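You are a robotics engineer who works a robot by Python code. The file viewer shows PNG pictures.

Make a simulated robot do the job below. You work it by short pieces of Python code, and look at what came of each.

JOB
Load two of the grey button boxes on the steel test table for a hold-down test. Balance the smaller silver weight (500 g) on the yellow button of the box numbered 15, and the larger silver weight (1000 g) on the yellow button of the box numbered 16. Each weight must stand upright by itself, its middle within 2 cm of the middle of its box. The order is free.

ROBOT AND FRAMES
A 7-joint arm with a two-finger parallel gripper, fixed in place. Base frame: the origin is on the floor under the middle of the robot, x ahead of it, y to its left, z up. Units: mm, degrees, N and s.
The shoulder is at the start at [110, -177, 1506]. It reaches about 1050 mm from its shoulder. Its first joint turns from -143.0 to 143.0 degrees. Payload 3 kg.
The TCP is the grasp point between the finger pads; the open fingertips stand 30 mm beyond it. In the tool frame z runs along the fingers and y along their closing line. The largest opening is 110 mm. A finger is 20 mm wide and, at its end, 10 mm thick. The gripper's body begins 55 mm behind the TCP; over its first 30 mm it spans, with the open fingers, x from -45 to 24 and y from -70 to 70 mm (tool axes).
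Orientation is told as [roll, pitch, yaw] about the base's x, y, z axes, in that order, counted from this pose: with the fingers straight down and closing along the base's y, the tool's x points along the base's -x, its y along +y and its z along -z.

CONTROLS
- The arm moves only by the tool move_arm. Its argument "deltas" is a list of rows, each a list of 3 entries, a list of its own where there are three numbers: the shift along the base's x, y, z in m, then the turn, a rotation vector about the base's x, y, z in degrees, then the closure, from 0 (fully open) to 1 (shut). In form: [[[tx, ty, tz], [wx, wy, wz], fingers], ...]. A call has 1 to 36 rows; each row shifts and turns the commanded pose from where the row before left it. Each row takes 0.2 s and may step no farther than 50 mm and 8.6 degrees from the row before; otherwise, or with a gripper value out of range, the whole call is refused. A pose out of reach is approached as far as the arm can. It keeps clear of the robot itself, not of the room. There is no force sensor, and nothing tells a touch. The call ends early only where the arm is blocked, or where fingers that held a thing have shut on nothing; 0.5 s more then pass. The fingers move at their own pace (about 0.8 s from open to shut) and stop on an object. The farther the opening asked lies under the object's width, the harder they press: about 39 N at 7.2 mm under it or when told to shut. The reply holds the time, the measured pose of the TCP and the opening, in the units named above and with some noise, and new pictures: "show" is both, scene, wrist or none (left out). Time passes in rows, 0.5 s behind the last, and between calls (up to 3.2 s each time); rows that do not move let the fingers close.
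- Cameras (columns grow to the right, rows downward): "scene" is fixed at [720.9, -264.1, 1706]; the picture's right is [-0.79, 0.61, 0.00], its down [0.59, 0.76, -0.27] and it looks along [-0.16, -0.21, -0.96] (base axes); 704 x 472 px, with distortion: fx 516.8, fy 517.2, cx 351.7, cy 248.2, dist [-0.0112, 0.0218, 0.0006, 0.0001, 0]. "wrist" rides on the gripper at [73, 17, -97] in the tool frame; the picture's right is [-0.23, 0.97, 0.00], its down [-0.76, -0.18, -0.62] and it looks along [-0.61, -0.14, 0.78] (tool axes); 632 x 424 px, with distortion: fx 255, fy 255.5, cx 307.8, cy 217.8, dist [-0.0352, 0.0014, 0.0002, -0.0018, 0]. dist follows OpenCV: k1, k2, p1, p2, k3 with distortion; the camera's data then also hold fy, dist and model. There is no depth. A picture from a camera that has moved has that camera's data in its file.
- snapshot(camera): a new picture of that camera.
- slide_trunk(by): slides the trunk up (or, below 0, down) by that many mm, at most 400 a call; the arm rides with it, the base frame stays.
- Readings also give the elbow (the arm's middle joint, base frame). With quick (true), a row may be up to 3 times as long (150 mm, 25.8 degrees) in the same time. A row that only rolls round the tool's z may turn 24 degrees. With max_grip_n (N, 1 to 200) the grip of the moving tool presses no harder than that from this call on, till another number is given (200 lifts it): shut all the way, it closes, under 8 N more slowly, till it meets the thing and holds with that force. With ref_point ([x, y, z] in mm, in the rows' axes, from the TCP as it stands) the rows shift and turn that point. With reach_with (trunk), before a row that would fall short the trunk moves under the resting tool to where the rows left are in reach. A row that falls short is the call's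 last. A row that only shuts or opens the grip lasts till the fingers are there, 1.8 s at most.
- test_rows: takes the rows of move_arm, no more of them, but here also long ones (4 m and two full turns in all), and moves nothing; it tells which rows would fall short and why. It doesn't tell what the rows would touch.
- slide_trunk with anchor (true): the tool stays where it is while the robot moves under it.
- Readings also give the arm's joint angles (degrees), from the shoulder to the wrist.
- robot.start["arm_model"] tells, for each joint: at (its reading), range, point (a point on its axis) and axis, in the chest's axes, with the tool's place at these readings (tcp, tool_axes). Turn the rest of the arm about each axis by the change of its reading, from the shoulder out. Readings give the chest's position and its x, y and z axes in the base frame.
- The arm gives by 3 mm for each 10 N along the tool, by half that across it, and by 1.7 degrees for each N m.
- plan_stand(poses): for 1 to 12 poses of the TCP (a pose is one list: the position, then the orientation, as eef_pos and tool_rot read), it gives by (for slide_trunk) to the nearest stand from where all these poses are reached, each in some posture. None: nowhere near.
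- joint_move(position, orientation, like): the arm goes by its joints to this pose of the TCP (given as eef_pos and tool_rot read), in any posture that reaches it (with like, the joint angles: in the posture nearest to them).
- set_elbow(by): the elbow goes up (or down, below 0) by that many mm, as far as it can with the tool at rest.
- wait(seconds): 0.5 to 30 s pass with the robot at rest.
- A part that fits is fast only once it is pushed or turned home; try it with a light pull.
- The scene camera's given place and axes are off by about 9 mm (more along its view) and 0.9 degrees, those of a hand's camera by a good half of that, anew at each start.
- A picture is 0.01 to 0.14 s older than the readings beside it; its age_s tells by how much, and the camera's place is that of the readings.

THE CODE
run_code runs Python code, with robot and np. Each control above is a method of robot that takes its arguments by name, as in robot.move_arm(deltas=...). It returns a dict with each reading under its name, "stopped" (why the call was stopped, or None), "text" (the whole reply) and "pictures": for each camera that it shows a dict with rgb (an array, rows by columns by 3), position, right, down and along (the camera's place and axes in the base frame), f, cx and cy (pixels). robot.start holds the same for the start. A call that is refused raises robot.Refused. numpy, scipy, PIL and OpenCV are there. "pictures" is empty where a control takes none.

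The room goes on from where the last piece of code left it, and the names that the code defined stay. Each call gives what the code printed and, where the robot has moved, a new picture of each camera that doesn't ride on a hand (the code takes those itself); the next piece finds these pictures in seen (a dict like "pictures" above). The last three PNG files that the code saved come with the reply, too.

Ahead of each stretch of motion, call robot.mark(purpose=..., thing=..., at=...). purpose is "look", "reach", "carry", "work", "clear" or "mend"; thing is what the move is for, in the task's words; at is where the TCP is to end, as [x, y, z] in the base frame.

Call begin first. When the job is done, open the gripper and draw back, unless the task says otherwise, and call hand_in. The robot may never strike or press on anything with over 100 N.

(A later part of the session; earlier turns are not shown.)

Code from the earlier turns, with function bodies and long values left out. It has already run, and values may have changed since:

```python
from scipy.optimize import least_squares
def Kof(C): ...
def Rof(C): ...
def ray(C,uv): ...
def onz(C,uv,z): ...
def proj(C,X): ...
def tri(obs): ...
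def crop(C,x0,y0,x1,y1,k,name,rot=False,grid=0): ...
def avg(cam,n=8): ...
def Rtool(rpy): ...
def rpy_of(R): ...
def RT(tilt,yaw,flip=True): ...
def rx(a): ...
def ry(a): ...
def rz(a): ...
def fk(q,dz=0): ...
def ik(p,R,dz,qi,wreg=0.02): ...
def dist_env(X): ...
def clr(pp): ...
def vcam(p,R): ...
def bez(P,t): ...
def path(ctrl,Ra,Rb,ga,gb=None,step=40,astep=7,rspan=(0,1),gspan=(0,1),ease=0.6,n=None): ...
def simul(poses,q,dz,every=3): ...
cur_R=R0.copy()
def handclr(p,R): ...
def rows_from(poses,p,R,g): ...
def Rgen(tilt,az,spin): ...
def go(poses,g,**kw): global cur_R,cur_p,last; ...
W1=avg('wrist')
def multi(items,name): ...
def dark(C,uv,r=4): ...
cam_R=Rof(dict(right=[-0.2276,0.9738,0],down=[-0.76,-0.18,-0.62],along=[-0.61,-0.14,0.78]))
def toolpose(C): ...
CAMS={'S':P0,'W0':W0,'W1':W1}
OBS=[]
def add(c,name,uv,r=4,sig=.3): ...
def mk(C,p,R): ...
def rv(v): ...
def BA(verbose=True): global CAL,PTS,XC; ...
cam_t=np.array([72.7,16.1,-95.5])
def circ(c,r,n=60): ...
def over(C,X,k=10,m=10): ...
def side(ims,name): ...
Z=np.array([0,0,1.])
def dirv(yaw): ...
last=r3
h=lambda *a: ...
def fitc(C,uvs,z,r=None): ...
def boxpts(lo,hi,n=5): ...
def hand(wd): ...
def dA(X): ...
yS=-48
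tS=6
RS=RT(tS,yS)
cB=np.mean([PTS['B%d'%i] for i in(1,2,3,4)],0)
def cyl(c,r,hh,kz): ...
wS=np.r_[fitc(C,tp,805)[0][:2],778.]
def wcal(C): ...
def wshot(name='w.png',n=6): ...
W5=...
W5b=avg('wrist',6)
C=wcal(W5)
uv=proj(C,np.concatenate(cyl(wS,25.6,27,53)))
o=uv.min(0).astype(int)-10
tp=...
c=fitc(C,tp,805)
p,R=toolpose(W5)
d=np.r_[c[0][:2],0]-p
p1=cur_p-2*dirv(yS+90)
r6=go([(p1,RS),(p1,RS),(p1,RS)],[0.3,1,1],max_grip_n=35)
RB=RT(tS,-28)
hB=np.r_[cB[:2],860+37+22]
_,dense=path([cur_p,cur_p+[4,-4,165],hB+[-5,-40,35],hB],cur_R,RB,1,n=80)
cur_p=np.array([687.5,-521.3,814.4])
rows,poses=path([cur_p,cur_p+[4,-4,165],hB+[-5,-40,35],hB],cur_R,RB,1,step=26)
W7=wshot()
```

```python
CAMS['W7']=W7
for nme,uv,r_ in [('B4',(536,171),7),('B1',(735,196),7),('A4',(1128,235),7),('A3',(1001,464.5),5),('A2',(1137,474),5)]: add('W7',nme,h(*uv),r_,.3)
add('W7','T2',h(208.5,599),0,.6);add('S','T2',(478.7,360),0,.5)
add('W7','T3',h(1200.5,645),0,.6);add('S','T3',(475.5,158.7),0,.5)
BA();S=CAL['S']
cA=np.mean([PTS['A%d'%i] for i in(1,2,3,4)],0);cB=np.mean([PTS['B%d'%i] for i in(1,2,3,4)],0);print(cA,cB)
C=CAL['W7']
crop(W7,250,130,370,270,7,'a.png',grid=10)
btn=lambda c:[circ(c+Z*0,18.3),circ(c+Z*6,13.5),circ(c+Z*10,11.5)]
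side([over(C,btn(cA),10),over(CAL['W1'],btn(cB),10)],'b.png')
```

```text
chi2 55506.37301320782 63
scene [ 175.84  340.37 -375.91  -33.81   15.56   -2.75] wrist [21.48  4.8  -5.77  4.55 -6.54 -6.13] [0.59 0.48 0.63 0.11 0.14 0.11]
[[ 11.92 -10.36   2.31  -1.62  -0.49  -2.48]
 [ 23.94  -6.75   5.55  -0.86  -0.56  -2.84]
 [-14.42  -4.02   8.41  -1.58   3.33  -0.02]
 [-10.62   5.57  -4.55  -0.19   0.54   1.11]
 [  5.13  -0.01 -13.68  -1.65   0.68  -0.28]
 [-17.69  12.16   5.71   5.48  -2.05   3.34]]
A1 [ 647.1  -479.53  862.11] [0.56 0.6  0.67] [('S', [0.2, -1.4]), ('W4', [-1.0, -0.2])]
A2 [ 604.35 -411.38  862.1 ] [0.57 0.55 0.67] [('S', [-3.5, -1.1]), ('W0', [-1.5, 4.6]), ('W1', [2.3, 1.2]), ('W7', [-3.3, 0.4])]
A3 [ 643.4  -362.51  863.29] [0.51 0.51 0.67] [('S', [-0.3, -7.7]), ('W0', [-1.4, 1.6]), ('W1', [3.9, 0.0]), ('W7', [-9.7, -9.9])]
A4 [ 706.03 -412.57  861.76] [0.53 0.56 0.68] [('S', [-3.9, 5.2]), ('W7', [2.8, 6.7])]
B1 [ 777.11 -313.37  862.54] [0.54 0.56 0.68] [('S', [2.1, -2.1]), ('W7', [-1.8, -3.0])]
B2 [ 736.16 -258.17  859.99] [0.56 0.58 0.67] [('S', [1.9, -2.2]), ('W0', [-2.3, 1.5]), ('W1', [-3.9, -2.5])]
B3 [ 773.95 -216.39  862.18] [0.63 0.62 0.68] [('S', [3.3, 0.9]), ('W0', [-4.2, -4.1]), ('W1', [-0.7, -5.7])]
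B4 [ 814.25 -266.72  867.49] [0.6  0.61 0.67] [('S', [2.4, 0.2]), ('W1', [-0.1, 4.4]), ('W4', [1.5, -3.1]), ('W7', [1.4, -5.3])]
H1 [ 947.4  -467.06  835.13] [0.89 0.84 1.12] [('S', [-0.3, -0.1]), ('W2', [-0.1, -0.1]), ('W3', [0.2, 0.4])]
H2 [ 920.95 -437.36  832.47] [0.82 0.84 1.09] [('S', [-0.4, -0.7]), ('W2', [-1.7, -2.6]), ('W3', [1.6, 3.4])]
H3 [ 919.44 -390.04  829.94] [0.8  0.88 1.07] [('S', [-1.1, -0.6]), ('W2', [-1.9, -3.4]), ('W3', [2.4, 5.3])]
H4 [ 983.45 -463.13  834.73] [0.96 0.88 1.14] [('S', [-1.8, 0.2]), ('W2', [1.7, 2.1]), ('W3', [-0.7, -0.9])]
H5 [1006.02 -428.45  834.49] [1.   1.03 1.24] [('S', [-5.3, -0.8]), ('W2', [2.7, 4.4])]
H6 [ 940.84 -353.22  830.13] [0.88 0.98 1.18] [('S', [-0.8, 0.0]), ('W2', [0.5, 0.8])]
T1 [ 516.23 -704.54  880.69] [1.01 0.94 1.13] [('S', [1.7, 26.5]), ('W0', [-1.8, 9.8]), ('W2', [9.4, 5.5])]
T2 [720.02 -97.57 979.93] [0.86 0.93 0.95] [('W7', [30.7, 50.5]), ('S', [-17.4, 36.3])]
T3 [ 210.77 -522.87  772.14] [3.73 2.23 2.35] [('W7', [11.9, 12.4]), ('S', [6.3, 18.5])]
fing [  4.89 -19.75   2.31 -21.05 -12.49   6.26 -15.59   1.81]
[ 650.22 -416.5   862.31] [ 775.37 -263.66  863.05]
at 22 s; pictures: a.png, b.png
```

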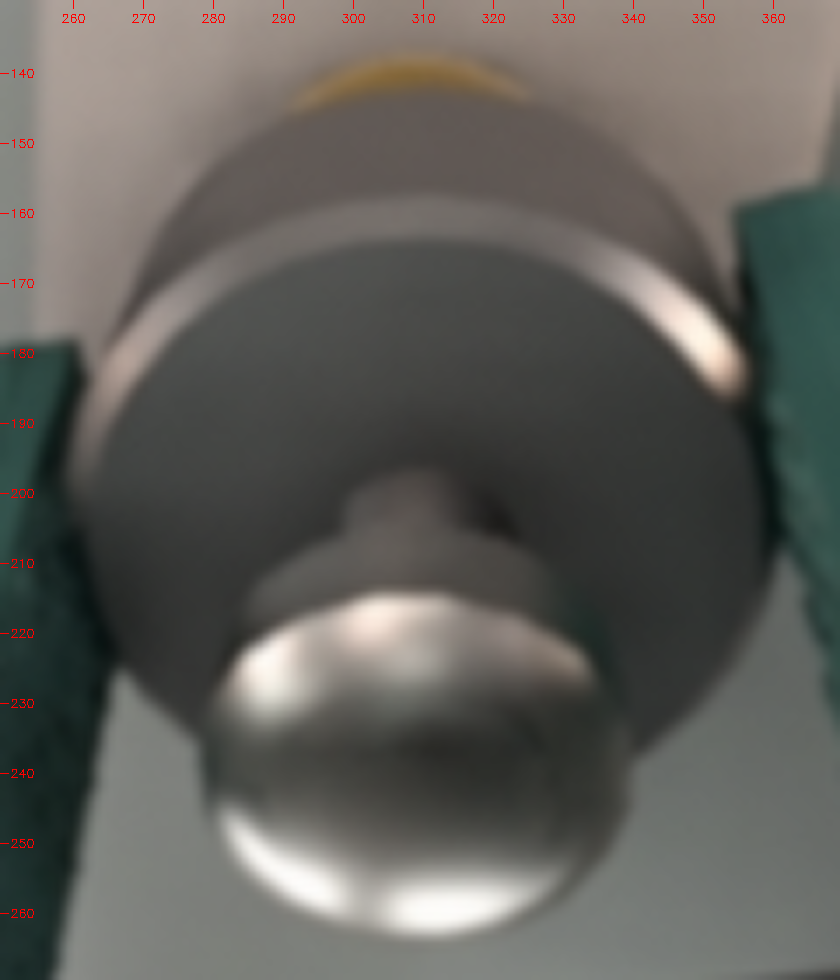

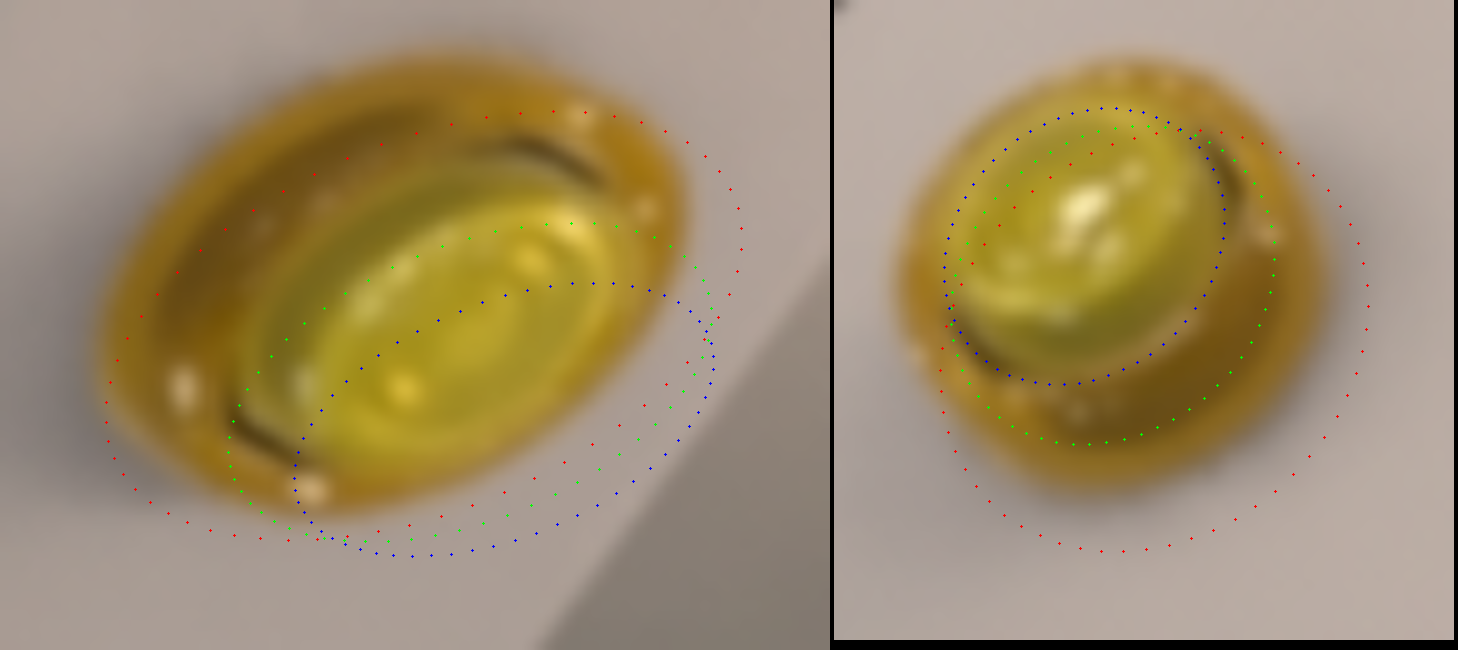

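```python
OBS[:]=[o for o in OBS if o[1]!='T2']
add('W7','T4',h(208.5,599),0,.7);add('W1','T4',(10.5,385.7),0,1.)
print(tri([(wcal(W7),h(208.5,599)),(wcal(W1),(10.5,385.7))]))
BA();S=CAL['S']
cA=np.mean([PTS['A%d'%i] for i in(1,2,3,4)],0);cB=np.mean([PTS['B%d'%i] for i in(1,2,3,4)],0);print(cA,cB)
C=CAL['W7']
tp=[(259.2,197),(262,184),(272,170.5),(290,160.3),(310,157.3),(330,160.7),(346,169.5),(356.3,181),(360.3,210),(353,225.5),(342,236),(267,225),(276,234)]
bt=[(270,167.5),(278,154.8),(290,146),(308,142),(326,144.2),(340,151.7),(350,163)]
def fitw(C,tp,bt,r,x0):
    def f(x): return np.r_[[np.linalg.norm(onz(C,u,x[2])[:2]-x[:2])-r for u in tp],[np.linalg.norm(onz(C,u,x[3])[:2]-x[:2])-r for u in bt]]
    o=least_squares(f,x0);return o.x,o.fun
for r_ in(25.5,26,26.5): print(r_,fitw(C,tp,bt,r_,[775,-277,910,885]))
print(C['position']-wcal(W7)['position'])
side([over(C,btn(cA),10),over(CAL['W1'],btn(cB),10),over(C,btn(cB),8)],'b.png')
```

```text
(array([731.76, 158.27, 815.88]), [array([ 9.13, -6.09]), array([-19.77,   6.71])])
chi2 68.83879083360232 63
scene [-8.53  5.05  0.58  0.64 -0.37 -0.23] wrist [-0.74 -0.77  0.06  0.05  0.51 -0.43] [0.5  0.42 0.61 0.11 0.13 0.11]
[[ 0.04  0.03  0.   -0.13  0.11  0.06]
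 [ 0.33 -0.32  0.63 -0.01 -0.03 -0.06]
 [-0.39  0.46 -0.33  0.05  0.08  0.  ]
 [ 0.1   0.    0.14  0.   -0.02 -0.  ]
 [ 0.14 -0.71 -1.46 -0.11  0.02  0.05]
 [-0.12  0.49  1.02  0.    0.06 -0.07]]
A1 [ 648.52 -470.63  849.73] [0.55 0.54 0.72] [('S', [0.1, 0.0]), ('W4', [-0.0, -0.2])]
A2 [ 582.12 -405.9   849.52] [0.54 0.53 0.72] [('S', [-0.0, 0.0]), ('W0', [0.8, 1.0]), ('W1', [0.1, 0.0]), ('W7', [0.1, -0.0])]
A3 [ 625.6  -361.14  849.64] [0.5  0.49 0.71] [('S', [-0.1, -0.0]), ('W0', [-0.5, -0.6]), ('W1', [-0.1, -0.0]), ('W7', [-0.0, 0.2])]
A4 [ 691.74 -425.92  849.68] [0.54 0.52 0.73] [('S', [0.1, -0.0]), ('W7', [-0.0, -0.1])]
B1 [ 783.64 -332.64  849.63] [0.53 0.54 0.73] [('S', [-0.0, 0.1]), ('W7', [0.1, 0.0])]
B2 [ 720.32 -264.96  849.53] [0.56 0.56 0.72] [('S', [0.0, 0.1]), ('W0', [0.8, 1.6]), ('W1', [0.2, -0.1])]
B3 [ 765.87 -222.45  849.72] [0.64 0.62 0.72] [('S', [0.0, -0.0]), ('W0', [-0.8, -2.5]), ('W1', [-0.2, -0.1])]
B4 [ 829.17 -290.31  849.73] [0.6  0.6  0.72] [('S', [-0.0, -0.1]), ('W1', [0.0, 0.1]), ('W4', [0.2, -0.1]), ('W7', [-0.1, -0.0])]
H1 [1032.11 -490.17  794.53] [1.54 0.93 1.85] [('S', [-0.1, -0.0]), ('W2', [0.1, 0.0]), ('W3', [-0.1, 0.0])]
H2 [ 996.9  -454.5   794.23] [1.37 0.92 1.81] [('S', [0.1, 0.0]), ('W2', [-0.0, -0.1]), ('W3', [-0.0, -0.1])]
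H3 [ 997.23 -404.1   793.87] [1.29 0.99 1.74] [('S', [0.1, -0.0]), ('W2', [-0.0, -0.1]), ('W3', [0.0, 0.0])]
H4 [1082.52 -490.35  794.59] [1.71 1.01 1.84] [('S', [-0.1, -0.0]), ('W2', [0.1, 0.1]), ('W3', [-0.0, -0.0])]
H5 [1118.27 -454.81  794.66] [1.95 1.14 2.2 ] [('S', [-0.2, -0.1]), ('W2', [0.0, 0.1])]
H6 [1033.05 -368.34  793.62] [1.51 1.09 2.09] [('S', [-0.1, -0.0]), ('W2', [0.0, 0.1])]
T1 [ 514.93 -699.2   777.98] [1.04 1.05 1.74] [('S', [0.1, 0.2]), ('W0', [-0.7, 0.4]), ('W2', [-0.1, 0.2])]
T3 [ 261.47 -444.19  779.04] [2.4  1.35 2.02] [('W7', [-0.2, 0.1]), ('S', [-0.1, -0.1])]
T4 [793.78 125.48 777.73] [1.53 2.94 1.99] [('W7', [-0.0, 0.0]), ('W1', [0.0, -0.0])]
fing [-0.18 -0.36  0.68  1.18 -0.37 -0.71 -0.27  0.43]
[ 637.   -415.9   849.64] [ 774.75 -277.59  849.65]
25.5 (array([ 774.16, -279.48,  913.36,  889.96]), array([-0.02,  0.29,  0.16, -0.18, -0.36, -0.17,  0.13,  0.4 ,  0.03, -0.12, -0.2 ,  0.11, -0.02, -0.19,  0.03,  0.14, -0.17, -0.02,  0.04,  0.11]))
26 (array([ 773.24, -278.63,  911.19,  887.33]), array([-0.02,  0.29,  0.16, -0.18, -0.37, -0.17,  0.13,  0.41,  0.03, -0.12, -0.21,  0.11, -0.02, -0.2 ,  0.03,  0.14, -0.17, -0.03,  0.04,  0.12]))
26.5 (array([ 772.32, -277.77,  909.01,  884.69]), array([-0.02,  0.3 ,  0.16, -0.19, -0.37, -0.18,  0.14,  0.42,  0.03, -0.12, -0.21,  0.12, -0.03, -0.2 ,  0.03,  0.14, -0.17, -0.03,  0.05,  0.12]))
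[-0.06  0.43  0.96]
at 22 s; pictures: b.png
```

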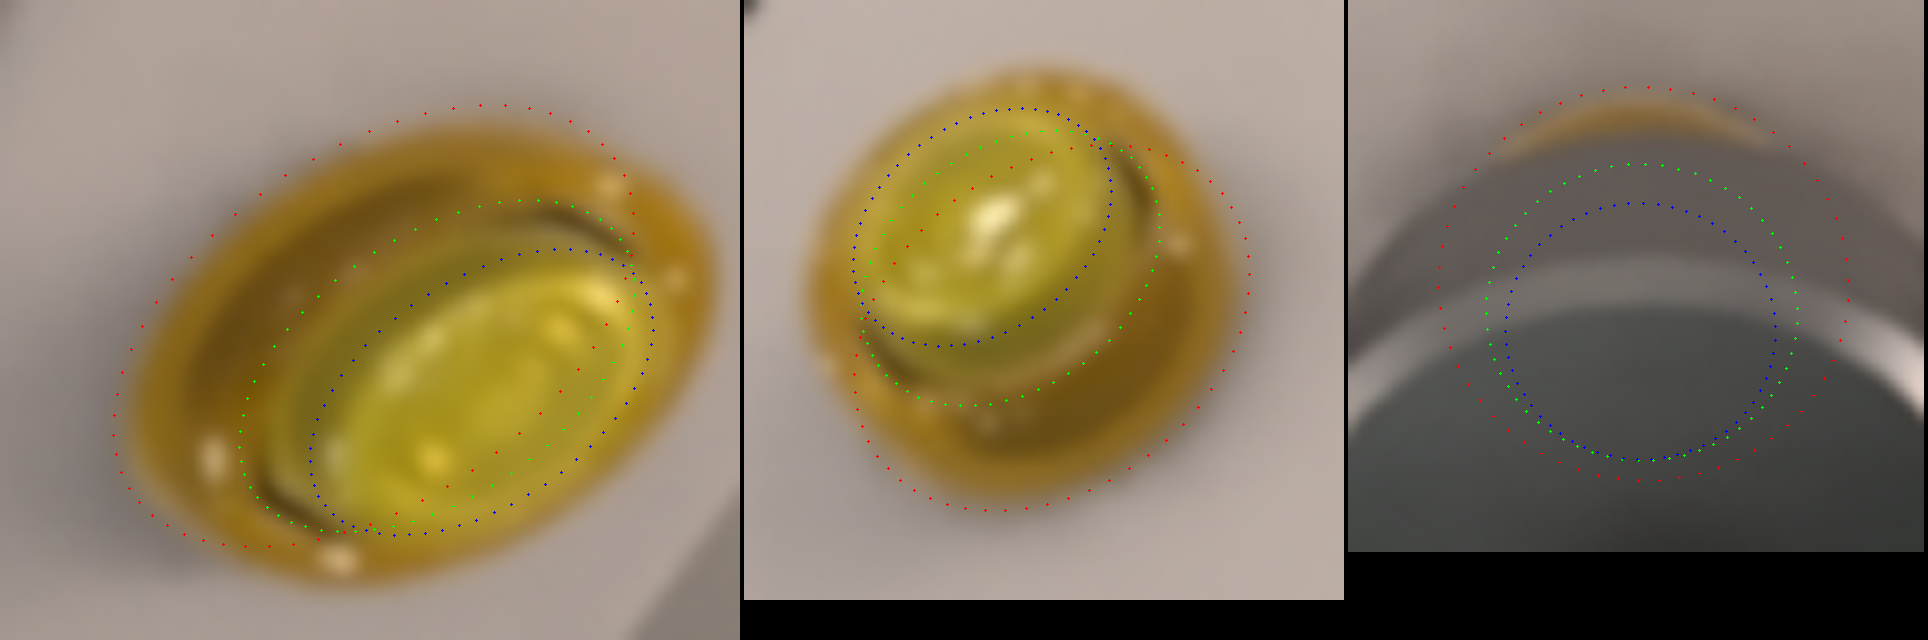

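```python
def locate(Wn,names,r_=7):
    C0=wcal(Wn);X=[];U=[]
    for nm in names:
        u=proj(C0,PTS[nm])[0]
        if 12<u[0]<620 and 12<u[1]<412:
            rr=int(np.clip(round(r_*175/np.linalg.norm(PTS[nm]-C0['position'])),5,10))
            X.append(PTS[nm]);U.append(dark(Wn,dark(Wn,u,rr+2),rr))
    p,R=toolpose(Wn)
    def cam(x):
        Rn=rv(x[3:])@R;return mk(Wn,p+x[:3]+Rn@(cam_t+XC[6:9]),Rn@rv(XC[9:12])@cam_R)
    o=least_squares(lambda x:np.r_[(proj(cam(x),X)-U).ravel()/.3,x[:3]/3,x[3:]/.15],np.zeros(6))
    print('locate corr',o.x,'res',o.fun[:-6]*.3)
    return cam(o.x),p+o.x[:3],rv(o.x[3:])@R
C,p,R=locate(W7,['B4','B1','A4','A3','A2'])
inh=R.T@(np.array([773.24,-278.63,885.5])-p);print(inh)
tgt=cur_p+[1.5,1.0,-19.5]
rows,poses=path([cur_p,tgt],cur_R,RB,1,n=3)
r8=go(poses,1);W8=wshot()
C,p,R=locate(W8,['B4','B1','A4','A3','A2']);print('bottom rel. box centre',p+R@inh-cB)
```

```text
locate corr [-0.15  0.48  1.24  0.02  0.03 -0.07] res [-0.01 -0.05  0.09  0.01 -0.07 -0.06 -0.07  0.17  0.05 -0.03]
[-4.64 -0.26 36.65]
clock: 23.0
eef_pos: [775.2, -276.8, 901.2]
tool_rot: [-0.2, 6.0, 151.9]
width: 51.1
joint angles: [-14.5, 21.8, 16.5, 11.2, 12.6, -35.7, -162.9]
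elbow: [535.7, -222.8, 1112.7]
joints allow a turn about the tool's z of: [340.0, -10.0]
trunk travel left (down, up): [-683.0, 207.0]
chest position: [2.8, -2.7, 1291.4]
chest axes: [[1.0, 0.0, -0.0028], [0.0, 1.0, 0.0017], [0.0028, -0.0017, 1.0]]
stopped None | err [-1.03 -0.47  1.7 ] [ 0.18 -0.09 -0.08]
tool by cam [ 776.   -277.29  901.82]
locate corr [-1.55 -3.23  2.14  0.75  0.06  0.35] res [-0.62 -0.61 -1.22  0.04 -1.26  1.59  7.15 -2.16 -3.14  0.99]
bottom rel. box centre [-0.89 -1.65 17.39]
at 23 s; pictures: scene, w.png
```

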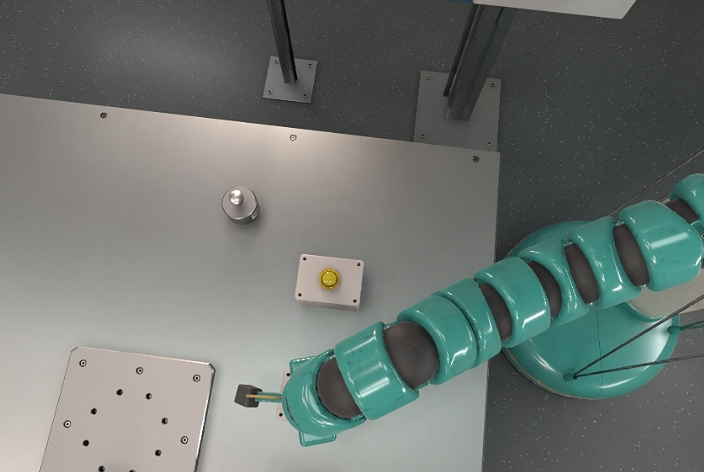

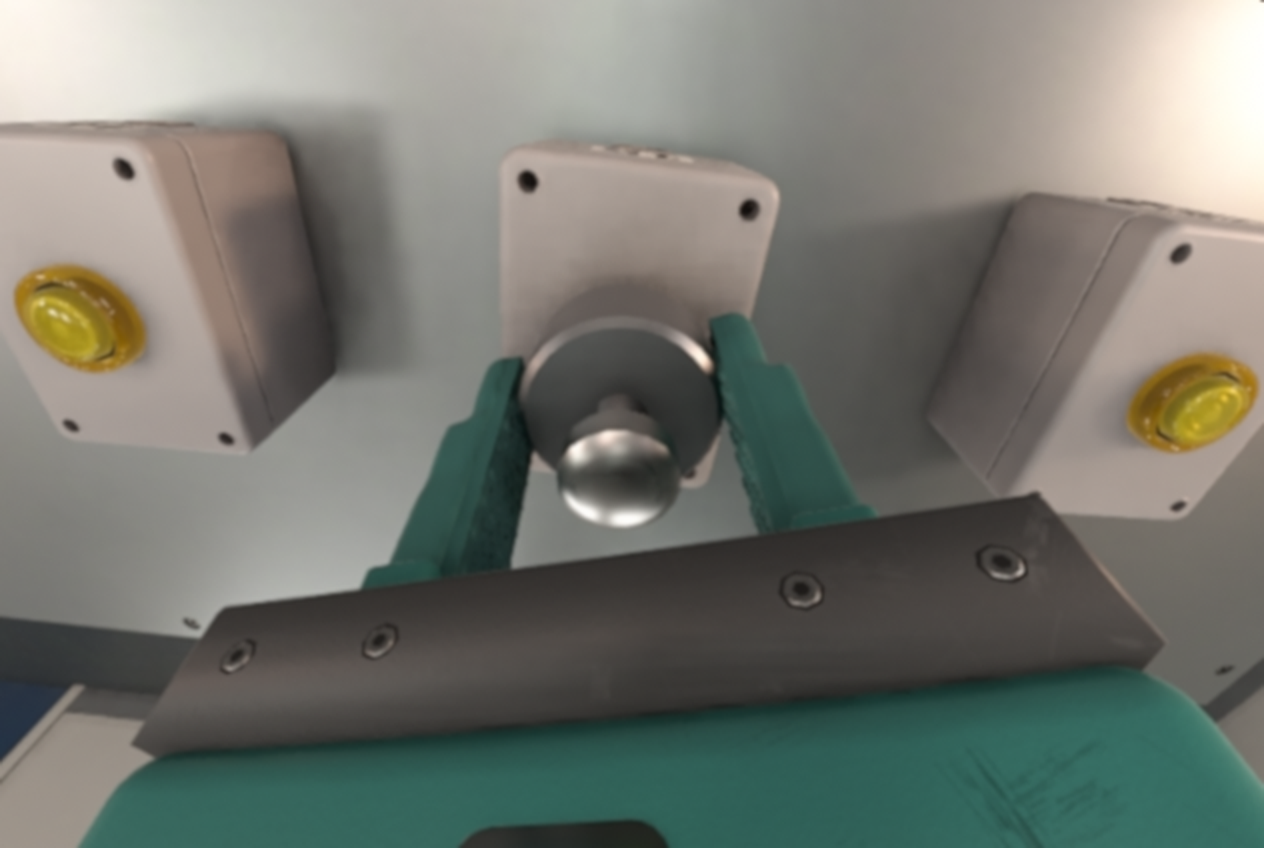

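```python
C7=locate(W7,['B4','B1','A4','A3','A2'])[0]
for nm,u in dict(C1=(169.5,159),C2=(254.5,410.5),C3=(110.5,399)).items(): PTS[nm]=onz(C7,dark(W7,h(*u),6),cB[2])
NB=['B4','B1','A4','A2','C1','C2','C3']
C,p,R=locate(W8,NB);print('bottom rel. box centre',p+R@inh-cB)
up_t=Rtool(r6['tool_rot']).T@Z;print('weight axis',R@up_t*57.3)
```

```text
locate corr [-0.15  0.48  1.24  0.02  0.03 -0.07] res [-0.01 -0.05  0.09  0.01 -0.07 -0.06 -0.07  0.17  0.05 -0.03]
locate corr [-1.13 -2.01  1.05  0.06 -0.19 -0.04] res [ 0.15  0.17 -0.03 -0.01  0.17 -0.17 -0.24  0.03 -0.06  0.03 -0.03 -0.07 -0.03 -0.  ]
bottom rel. box centre [-0.29 -0.87 16.29]
weight axis [-0.56 -0.32 57.3 ]
at 23 s; pictures: none, as the robot has not moved
```

```python
RB2=rv([-0.2,0.4,0])@RB
rows,poses=path([cur_p,cur_p+[.6,1.,-4],cur_p+[.5,1.0,-11]],cur_R,RB2,1,n=4,rspan=(0,.5))
r9=go(poses,1);W9=wshot()
C,p,R=locate(W9,NB);print('bottom rel. box centre',p+R@inh-cB,'axis',R@up_t*57.3)
multi([(W8,250,130,370,270,5),(W9,250,130,370,270,5)],'a.png')
```

```text
clock: 24.0
eef_pos: [775.6, -275.9, 892.8]
tool_rot: [0.2, 6.0, 151.9]
width: 51.1
joint angles: [-14.5, 21.9, 16.1, 10.6, 11.5, -35.1, -163.0]
elbow: [539.1, -215.8, 1110.9]
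joints allow a turn about the tool's z of: [340.0, -10.0]
trunk travel left (down, up): [-683.0, 207.0]
chest position: [2.6, -2.1, 1291.3]
chest axes: [[1.0, 0.0, -0.0022], [0.0, 1.0, 0.0015], [0.0022, -0.0015, 1.0]]
stopped None | err [-1.13 -0.57  4.3 ] [ 0.02 -0.31 -0.12]
tool by cam [ 775.53 -277.21  893.99]
locate corr [-0.09 -1.05  1.06  0.06 -0.03 -0.05] res [ 0.14  0.15 -0.03  0.04  0.06 -0.27 -0.14  0.17 -0.01 -0.08 -0.11 -0.07  0.04  0.09]
bottom rel. box centre [ 0.12 -0.08  8.46] axis [-0.31  0.07 57.3 ]
at 24 s; pictures: scene, w.png, a.png
```

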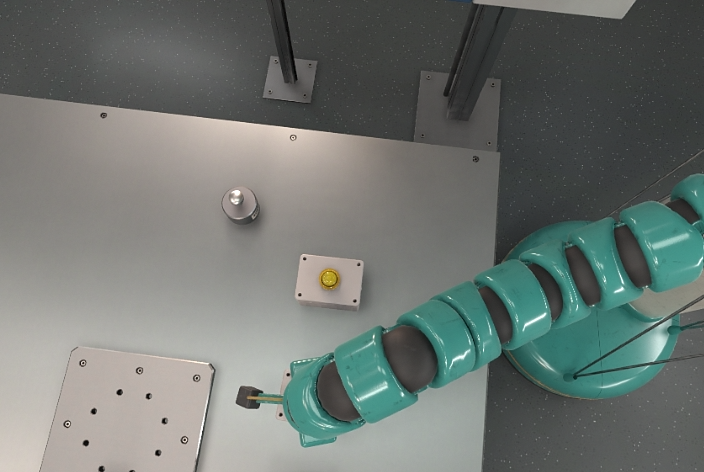

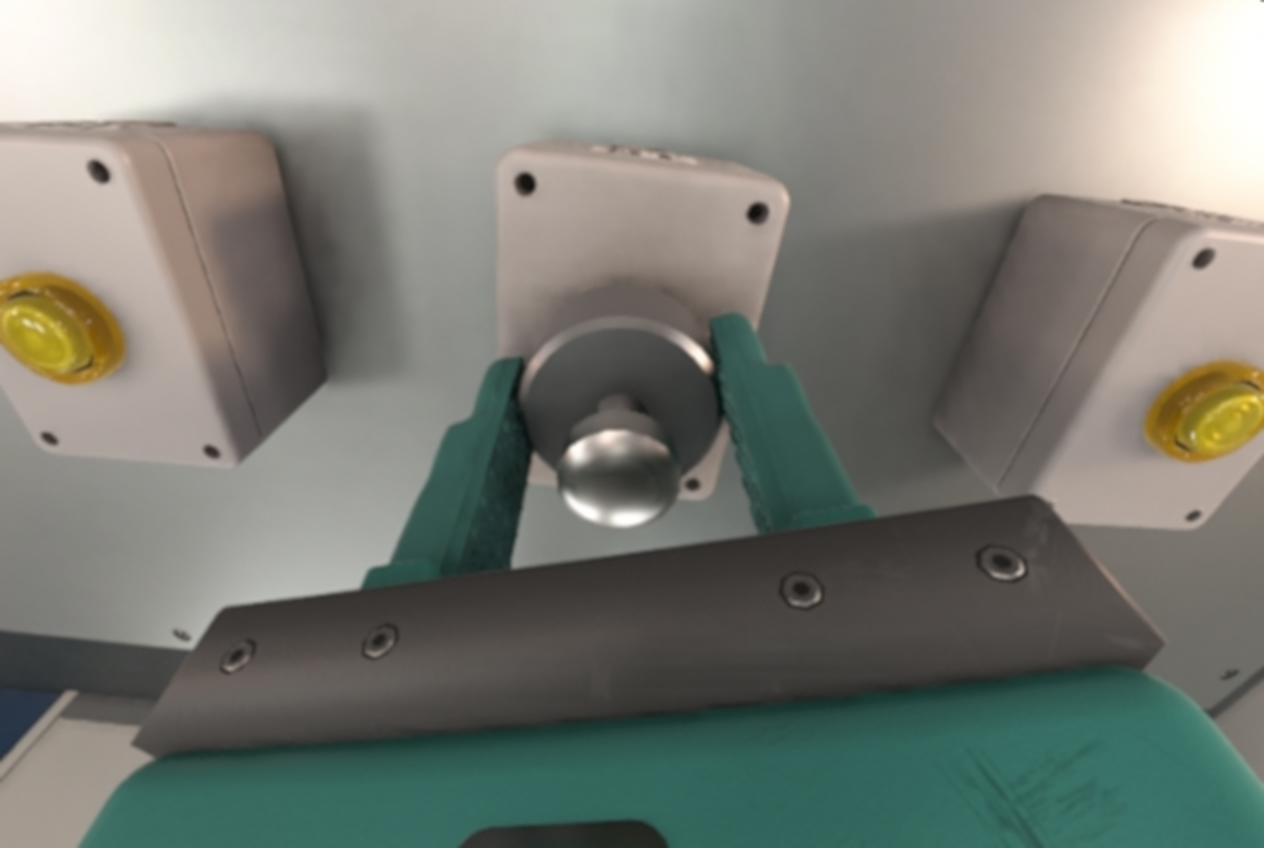

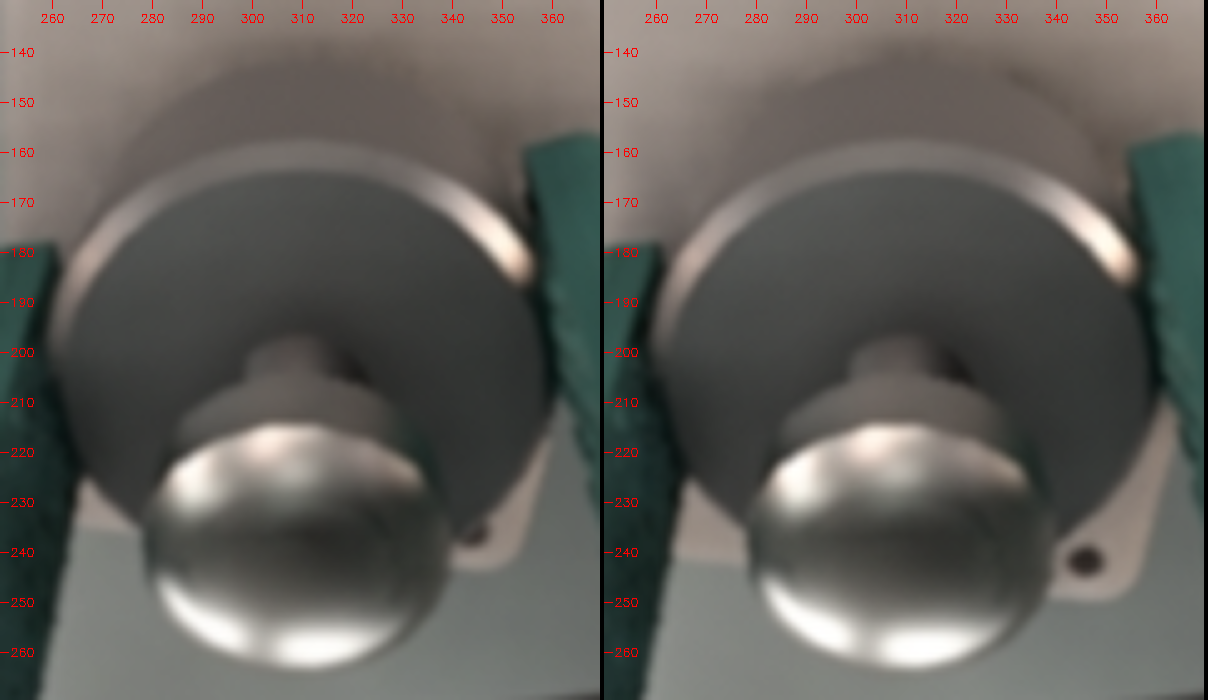

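```python
robot.mark(purpose='clear',thing='smaller silver weight (500 g)',at=[round(cur_p[0]),round(cur_p[1]),893])
r10=go([(cur_p,cur_R)]*2,[0.45,0.14]);W10=wshot()
C,p,R=locate(W10,NB);print(p)
side([over(C,cyl(cB+Z*8.5,26,26,53),5)],'a.png')
cur_p=p.copy()
yG=-56;tG=31;RG_=RT(tG,yG);wB=np.array([677.7,-637.8,778.]);gG=wB-8*dirv(yG)+Z*37;hG=gG+Z*80
ctrl=[cur_p,cur_p+Z*150,hG+[20,70,90],hG]
rows,poses=path(ctrl,cur_R,RG_,.14,step=34,rspan=(.15,.9))
_,dense=path(ctrl,cur_R,RG_,.14,n=100,rspan=(.15,.9))
def dW(X,c,r,hb,ht):
    d=X-c;rr=np.linalg.norm(d[:,:2],axis=1)
    return min(np.hypot(np.maximum(rr-r,0),np.maximum(d[:,2]-hb,0)).min(),np.hypot(np.maximum(rr-13,0),np.maximum(d[:,2]-ht,0)).min())
print(len(rows),min(dW(p+hand(94)@R.T,cB+Z*8.5,26,28,65) for p,R in dense))
RA=RT(tG,-46);gA=cA-8*dirv(-46)+Z*45
print(robot.test_rows(deltas=rows+rows_from([(gG,RG_),(gG+Z*115,RG_),(gA+Z*30,RA),(gA,RA),(gA+Z*80,RA)],hG,RG_,.14))['text'])
q=simul(poses,np.array(last['joint angles']),-130)
```

```text
clock: 26.0
eef_pos: [776.3, -275.9, 889.7]
tool_rot: [0.2, 5.8, 151.8]
width: 94.4
joint angles: [-14.5, 21.9, 16.0, 10.4, 11.4, -34.9, -163.0]
elbow: [537.1, -218.6, 1110.0]
joints allow a turn about the tool's z of: [340.0, -10.0]
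trunk travel left (down, up): [-683.0, 207.0]
chest position: [2.8, -2.2, 1291.2]
chest axes: [[1.0, 0.0, -0.0023], [0.0, 1.0, 0.0015], [0.0023, -0.0015, 1.0]]
stopped None | err [-0.43 -0.57  1.2 ] [ 0.12 -0.13 -0.22]
tool by cam [ 775.55 -275.84  890.28]
locate corr [-0.07 -1.38  1.38  0.03 -0.1  -0.07] res [ 0.19  0.18 -0.04  0.12  0.03 -0.21 -0.08  0.06 -0.13 -0.1  -0.13 -0.08  0.12  0.01]
[ 775.48 -277.22  891.66]
17 5.386319365439358
every row is in reach
0 [ 775. -278.  905.] [ -14.   23.   16.   10.   10.  -35. -164.] e0 arm179 hand14
3 [ 766. -309.  960.] [ -15.   23.   19.   12.   12.  -38. -166.] e0 arm233 hand68
6 [ 742. -393.  984.] [ -15.   21.   25.   14.   18.  -38. -164.] e0 arm260 hand91
9 [ 714. -488.  973.] [ -10.   19.   28.   15.   22.  -35. -160.] e0 arm239 hand98
12 [ 691. -571.  942.] [  -3.   18.   27.   14.   21.  -31. -157.] e0 arm204 hand115
15 [ 676. -623.  905.] [   3.   18.   24.   13.   17.  -27. -159.] e0 arm181 hand94
16 [ 673. -631.  895.] [   4.   18.   23.   12.   16.  -27. -160.] e0 arm177 hand84
at 26 s; pictures: scene, w.png, a.png
```

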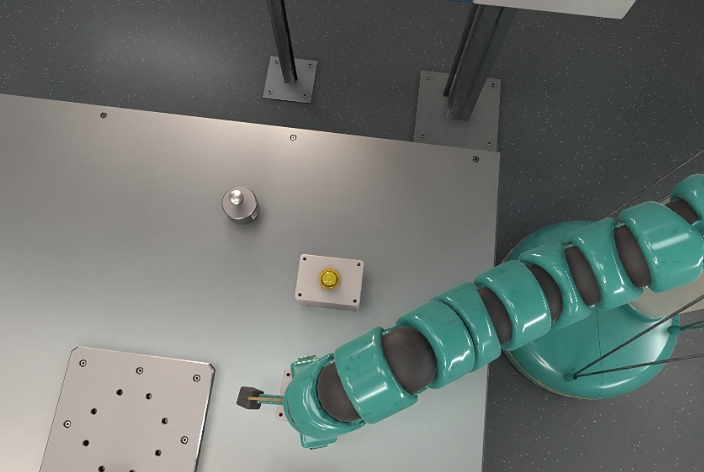

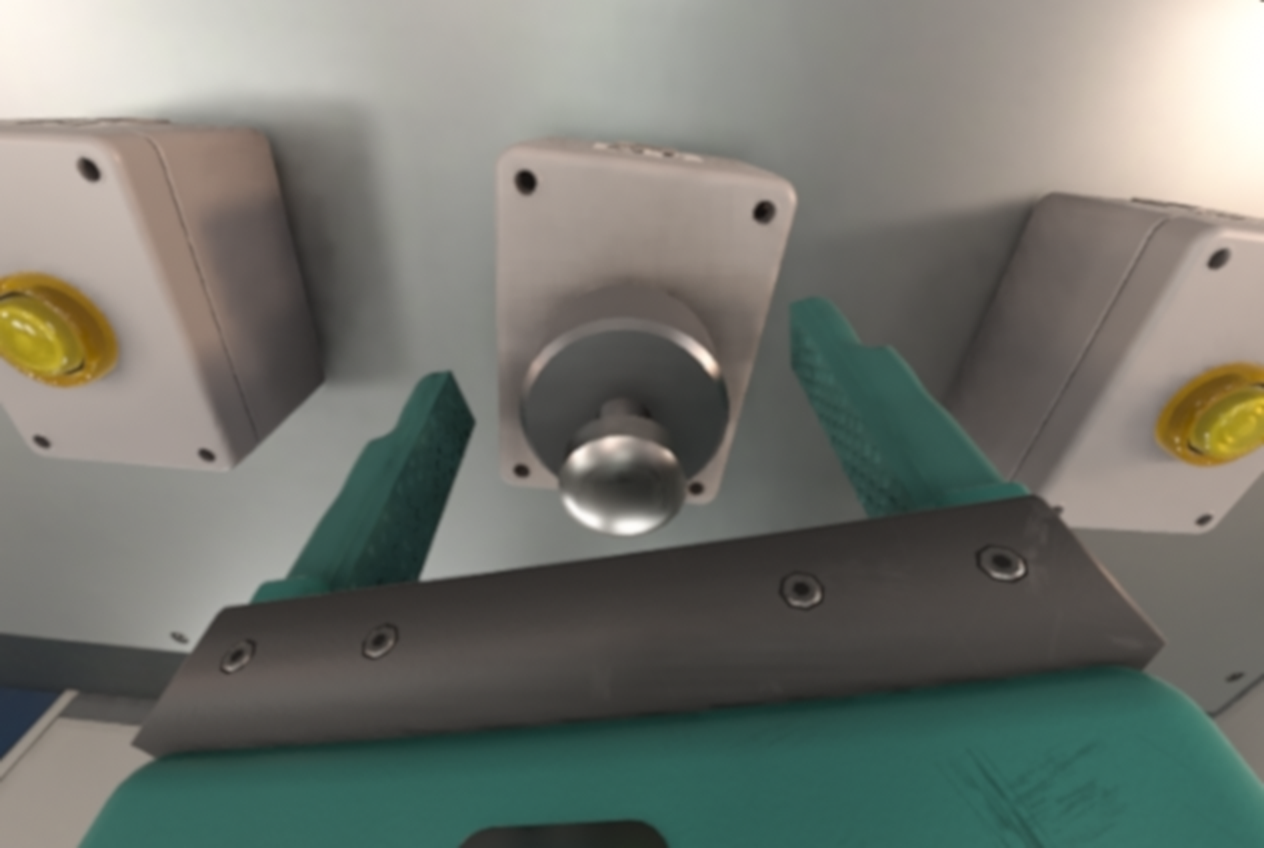

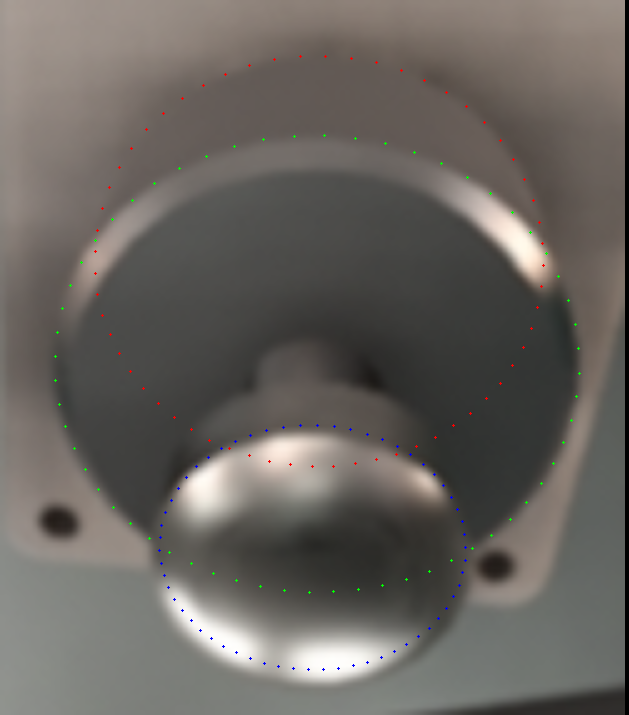

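```python
ctrl=[cur_p,cur_p+Z*80,cur_p+Z*110,cur_p+Z*120,hG+[10,40,90],hG]
rows,poses=path(ctrl,cur_R,RG_,.14,step=32,rspan=(.15,.9))
_,dense=path(ctrl,cur_R,RG_,.14,n=100,rspan=(.15,.9))
m=min(dW(p+hand(94)@R.T,cB+Z*8.5,26,28,65) for p,R in dense)
t=robot.test_rows(deltas=rows)['text'];print(len(rows),m,t,[p.round().tolist() for p,_ in poses[:7]])
if t.startswith('every') and m>17:
    robot.mark(purpose='reach',thing='larger silver weight (1000 g)',at=gG.round().tolist())
    r11=go(poses,.14);W11=wshot()
    side([over(wcal(W11),cyl(wB,32.3,34,61),6)],'a.png')
```

```text
20 20.407054226220147 every row is in reach [[775.0, -277.0, 903.0], [775.0, -277.0, 918.0], [775.0, -278.0, 937.0], [775.0, -280.0, 958.0], [771.0, -292.0, 978.0], [764.0, -316.0, 988.0], [756.0, -342.0, 991.0]]
clock: 30.4
eef_pos: [674.5, -629.3, 890.9]
tool_rot: [0.1, 30.9, 124.1]
width: 94.4
joint angles: [-0.6, 17.7, 26.0, 11.1, 19.1, -25.9, -160.1]
elbow: [435.5, -393.7, 1068.9]
joints allow a turn about the tool's z of: [340.0, -10.0]
trunk travel left (down, up): [-683.0, 207.0]
chest position: [3.4, -5.0, 1291.9]
chest axes: [[1.0, 0.0, -0.0018], [0.0, 1.0, 0.0025], [0.0018, -0.0025, 1.0]]
stopped None | err [ 1.27  1.87 -4.1 ] [0.03 0.13 0.05]
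tool by cam [ 672.93 -629.75  891.99]
at 30 s; pictures: scene, w.png, a.png
```

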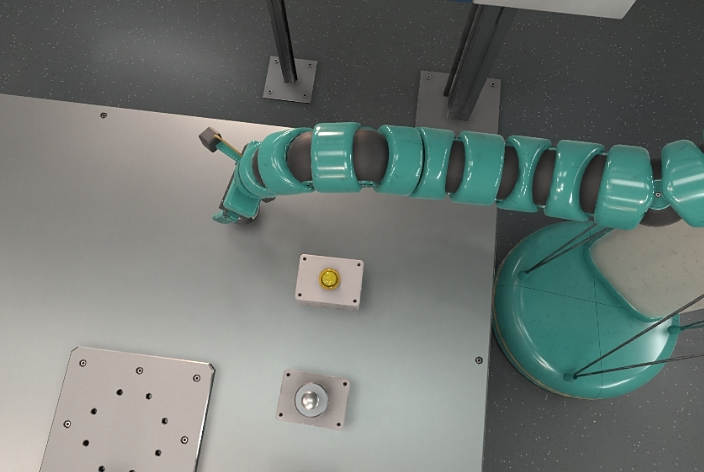

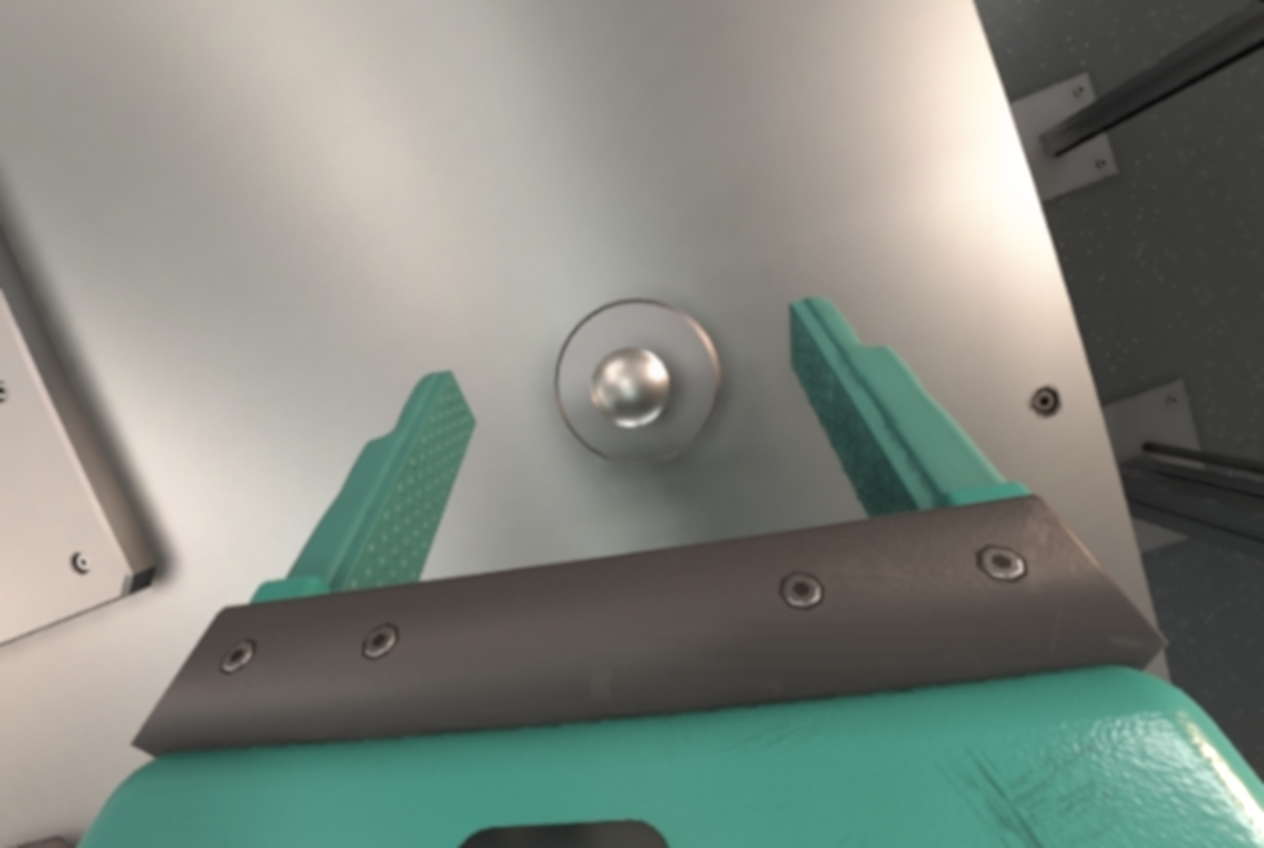

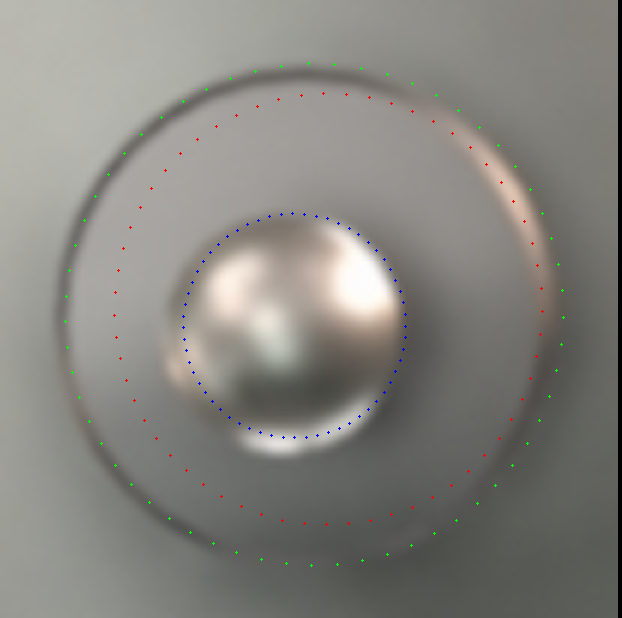

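```python
cur_p=np.array([673.2,-629.7,892.]);wB=wB+1.0*dirv(yG+90);gG=wB-8*dirv(yG)+Z*37.5
rows,poses=path([cur_p,gG+Z*45,gG],cur_R,RG_,.14,step=18)
t=robot.test_rows(deltas=rows)['text'];print(len(rows),t)
if t.startswith('every'):
    r12=go(poses,.14);W12=wshot()
    side([over(wcal(W12),cyl(wB,32.3,34,61),5)],'a.png')
```

```text
6 every row is in reach
clock: 32.1
eef_pos: [673.5, -629.8, 814.5]
tool_rot: [0.1, 31.0, 124.3]
width: 94.4
joint angles: [0.9, 17.9, 22.7, 7.6, 15.0, -21.1, -160.8]
elbow: [438.4, -387.8, 1036.2]
joints allow a turn about the tool's z of: [340.0, -10.0]
trunk travel left (down, up): [-683.0, 207.0]
chest position: [3.4, -5.0, 1291.9]
chest axes: [[1.0, 0.0, -0.0018], [0.0, 1.0, 0.0025], [0.0018, -0.0025, 1.0]]
stopped None | err [-0.56  0.81 -1.  ] [-0.05  0.07  0.25]
tool by cam [ 673.81 -629.7   815.76]
at 32 s; pictures: scene, w.png, a.png
```

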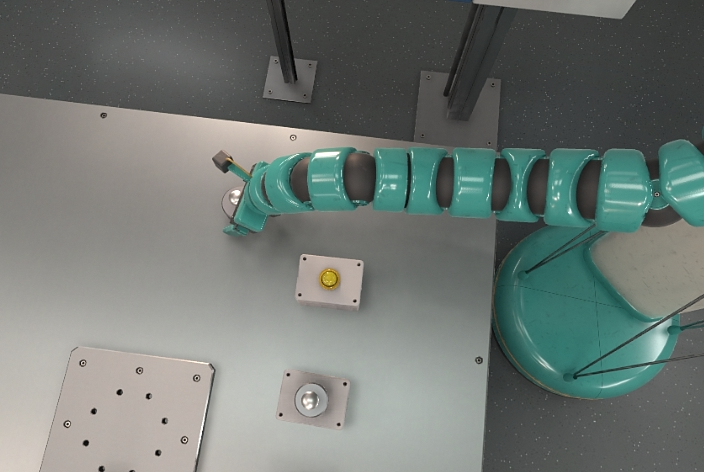

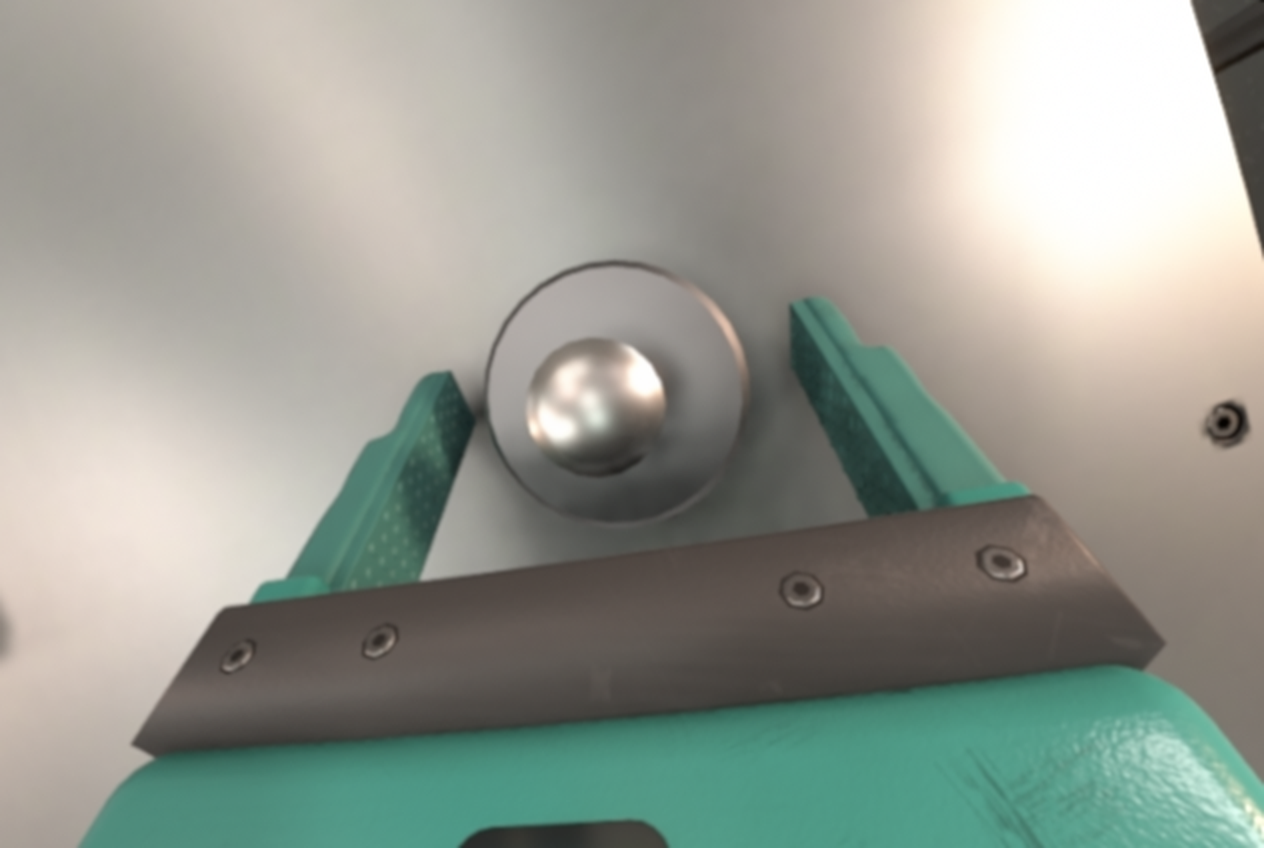

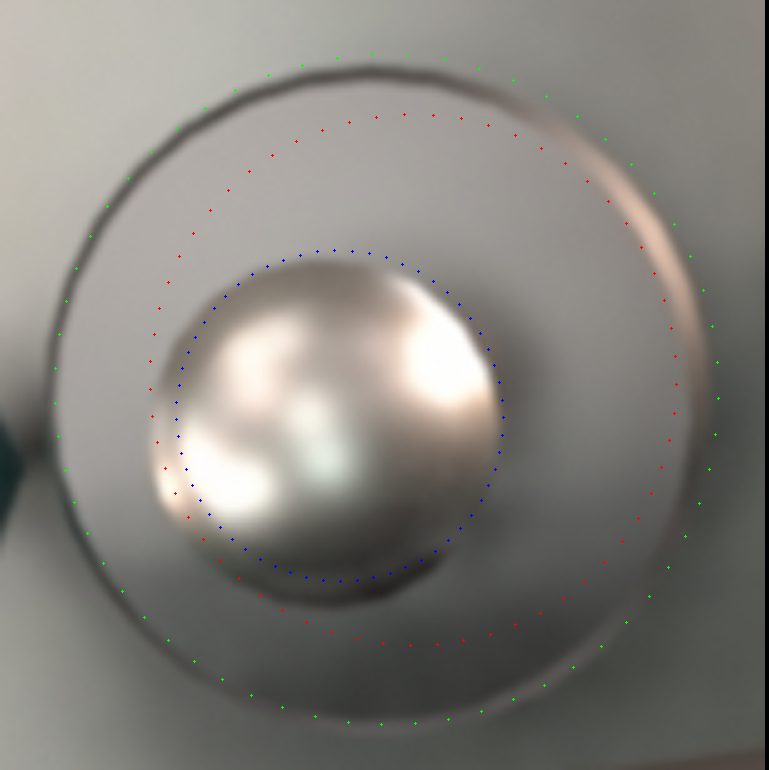

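```python
r13=go([(cur_p,cur_R)],1,max_grip_n=45);W13=wshot()
yA=-46;RA=RT(tG,yA);gA=cA-7.5*dirv(yA)+Z*46;hA=gA+Z*22
ctrl=[cur_p,cur_p+Z*140,hA+[8,-45,35],hA]
rows,poses=path(ctrl,cur_R,RA,1,step=23,rspan=(.15,.9))
_,dense=path(ctrl,cur_R,RA,1,n=80,rspan=(.15,.9))
inhG=RG_.T@(wB-gG)
print(len(rows),min(dA(circ(p+R@inhG,33)) for p,R in dense),min(dA(p+hand(65)@R.T) for p,R in dense),min(dW(p+hand(110)@R.T,cB+Z*8.5,26,28,65) for p,R in dense))
print(robot.test_rows(deltas=rows+rows_from([(gA-Z*5,RA),(gA+Z*60-dirv(yA)*50,RT(40,yA))],hA,RA,1))['text'])
q=simul(poses,np.array(last['joint angles']),-130)
```

```text
clock: 33.4
eef_pos: [675.1, -631.3, 815.5]
tool_rot: [0.1, 30.7, 124.2]
width: 63.2
joint angles: [1.1, 18.1, 22.5, 7.5, 14.7, -21.0, -161.1]
elbow: [439.9, -388.8, 1039.5]
joints allow a turn about the tool's z of: [340.0, -10.0]
trunk travel left (down, up): [-683.0, 207.0]
chest position: [3.5, -4.9, 1291.9]
chest axes: [[1.0, 0.0, -0.0019], [0.0, 1.0, 0.0024], [0.0019, -0.0024, 1.0]]
stopped None | err [ 1.04 -0.69  0.  ] [0.2  0.24 0.15]
tool by cam [ 675.23 -630.6   816.02]
17 30.5 37.13460022983611 100.21015188646673
every row is in reach
0 [ 674. -630.  824.] [   1.   18.   23.    8.   15.  -21. -161.] e0 arm122 hand13
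3 [ 672. -621.  867.] [  -5.   18.   28.    9.   21.  -24. -161.] e0 arm148 hand56
6 [ 665. -582.  913.] [ -15.   14.   36.   12.   36.  -27. -157.] e0 arm176 hand82
9 [ 652. -520.  936.] [  -5.   11.   36.   20.   45.  -32. -142.] e0 arm192 hand63
12 [ 641. -459.  935.] [  -1.    9.   36.   25.   50.  -34. -131.] e0 arm191 hand44
15 [ 633. -418.  922.] [  -0.    8.   36.   27.   52.  -34. -124.] e0 arm179 hand31
16 [ 632. -411.  918.] [  -1.    8.   36.   27.   52.  -34. -123.] e0 arm175 hand27
at 33 s; pictures: scene, w.png
```

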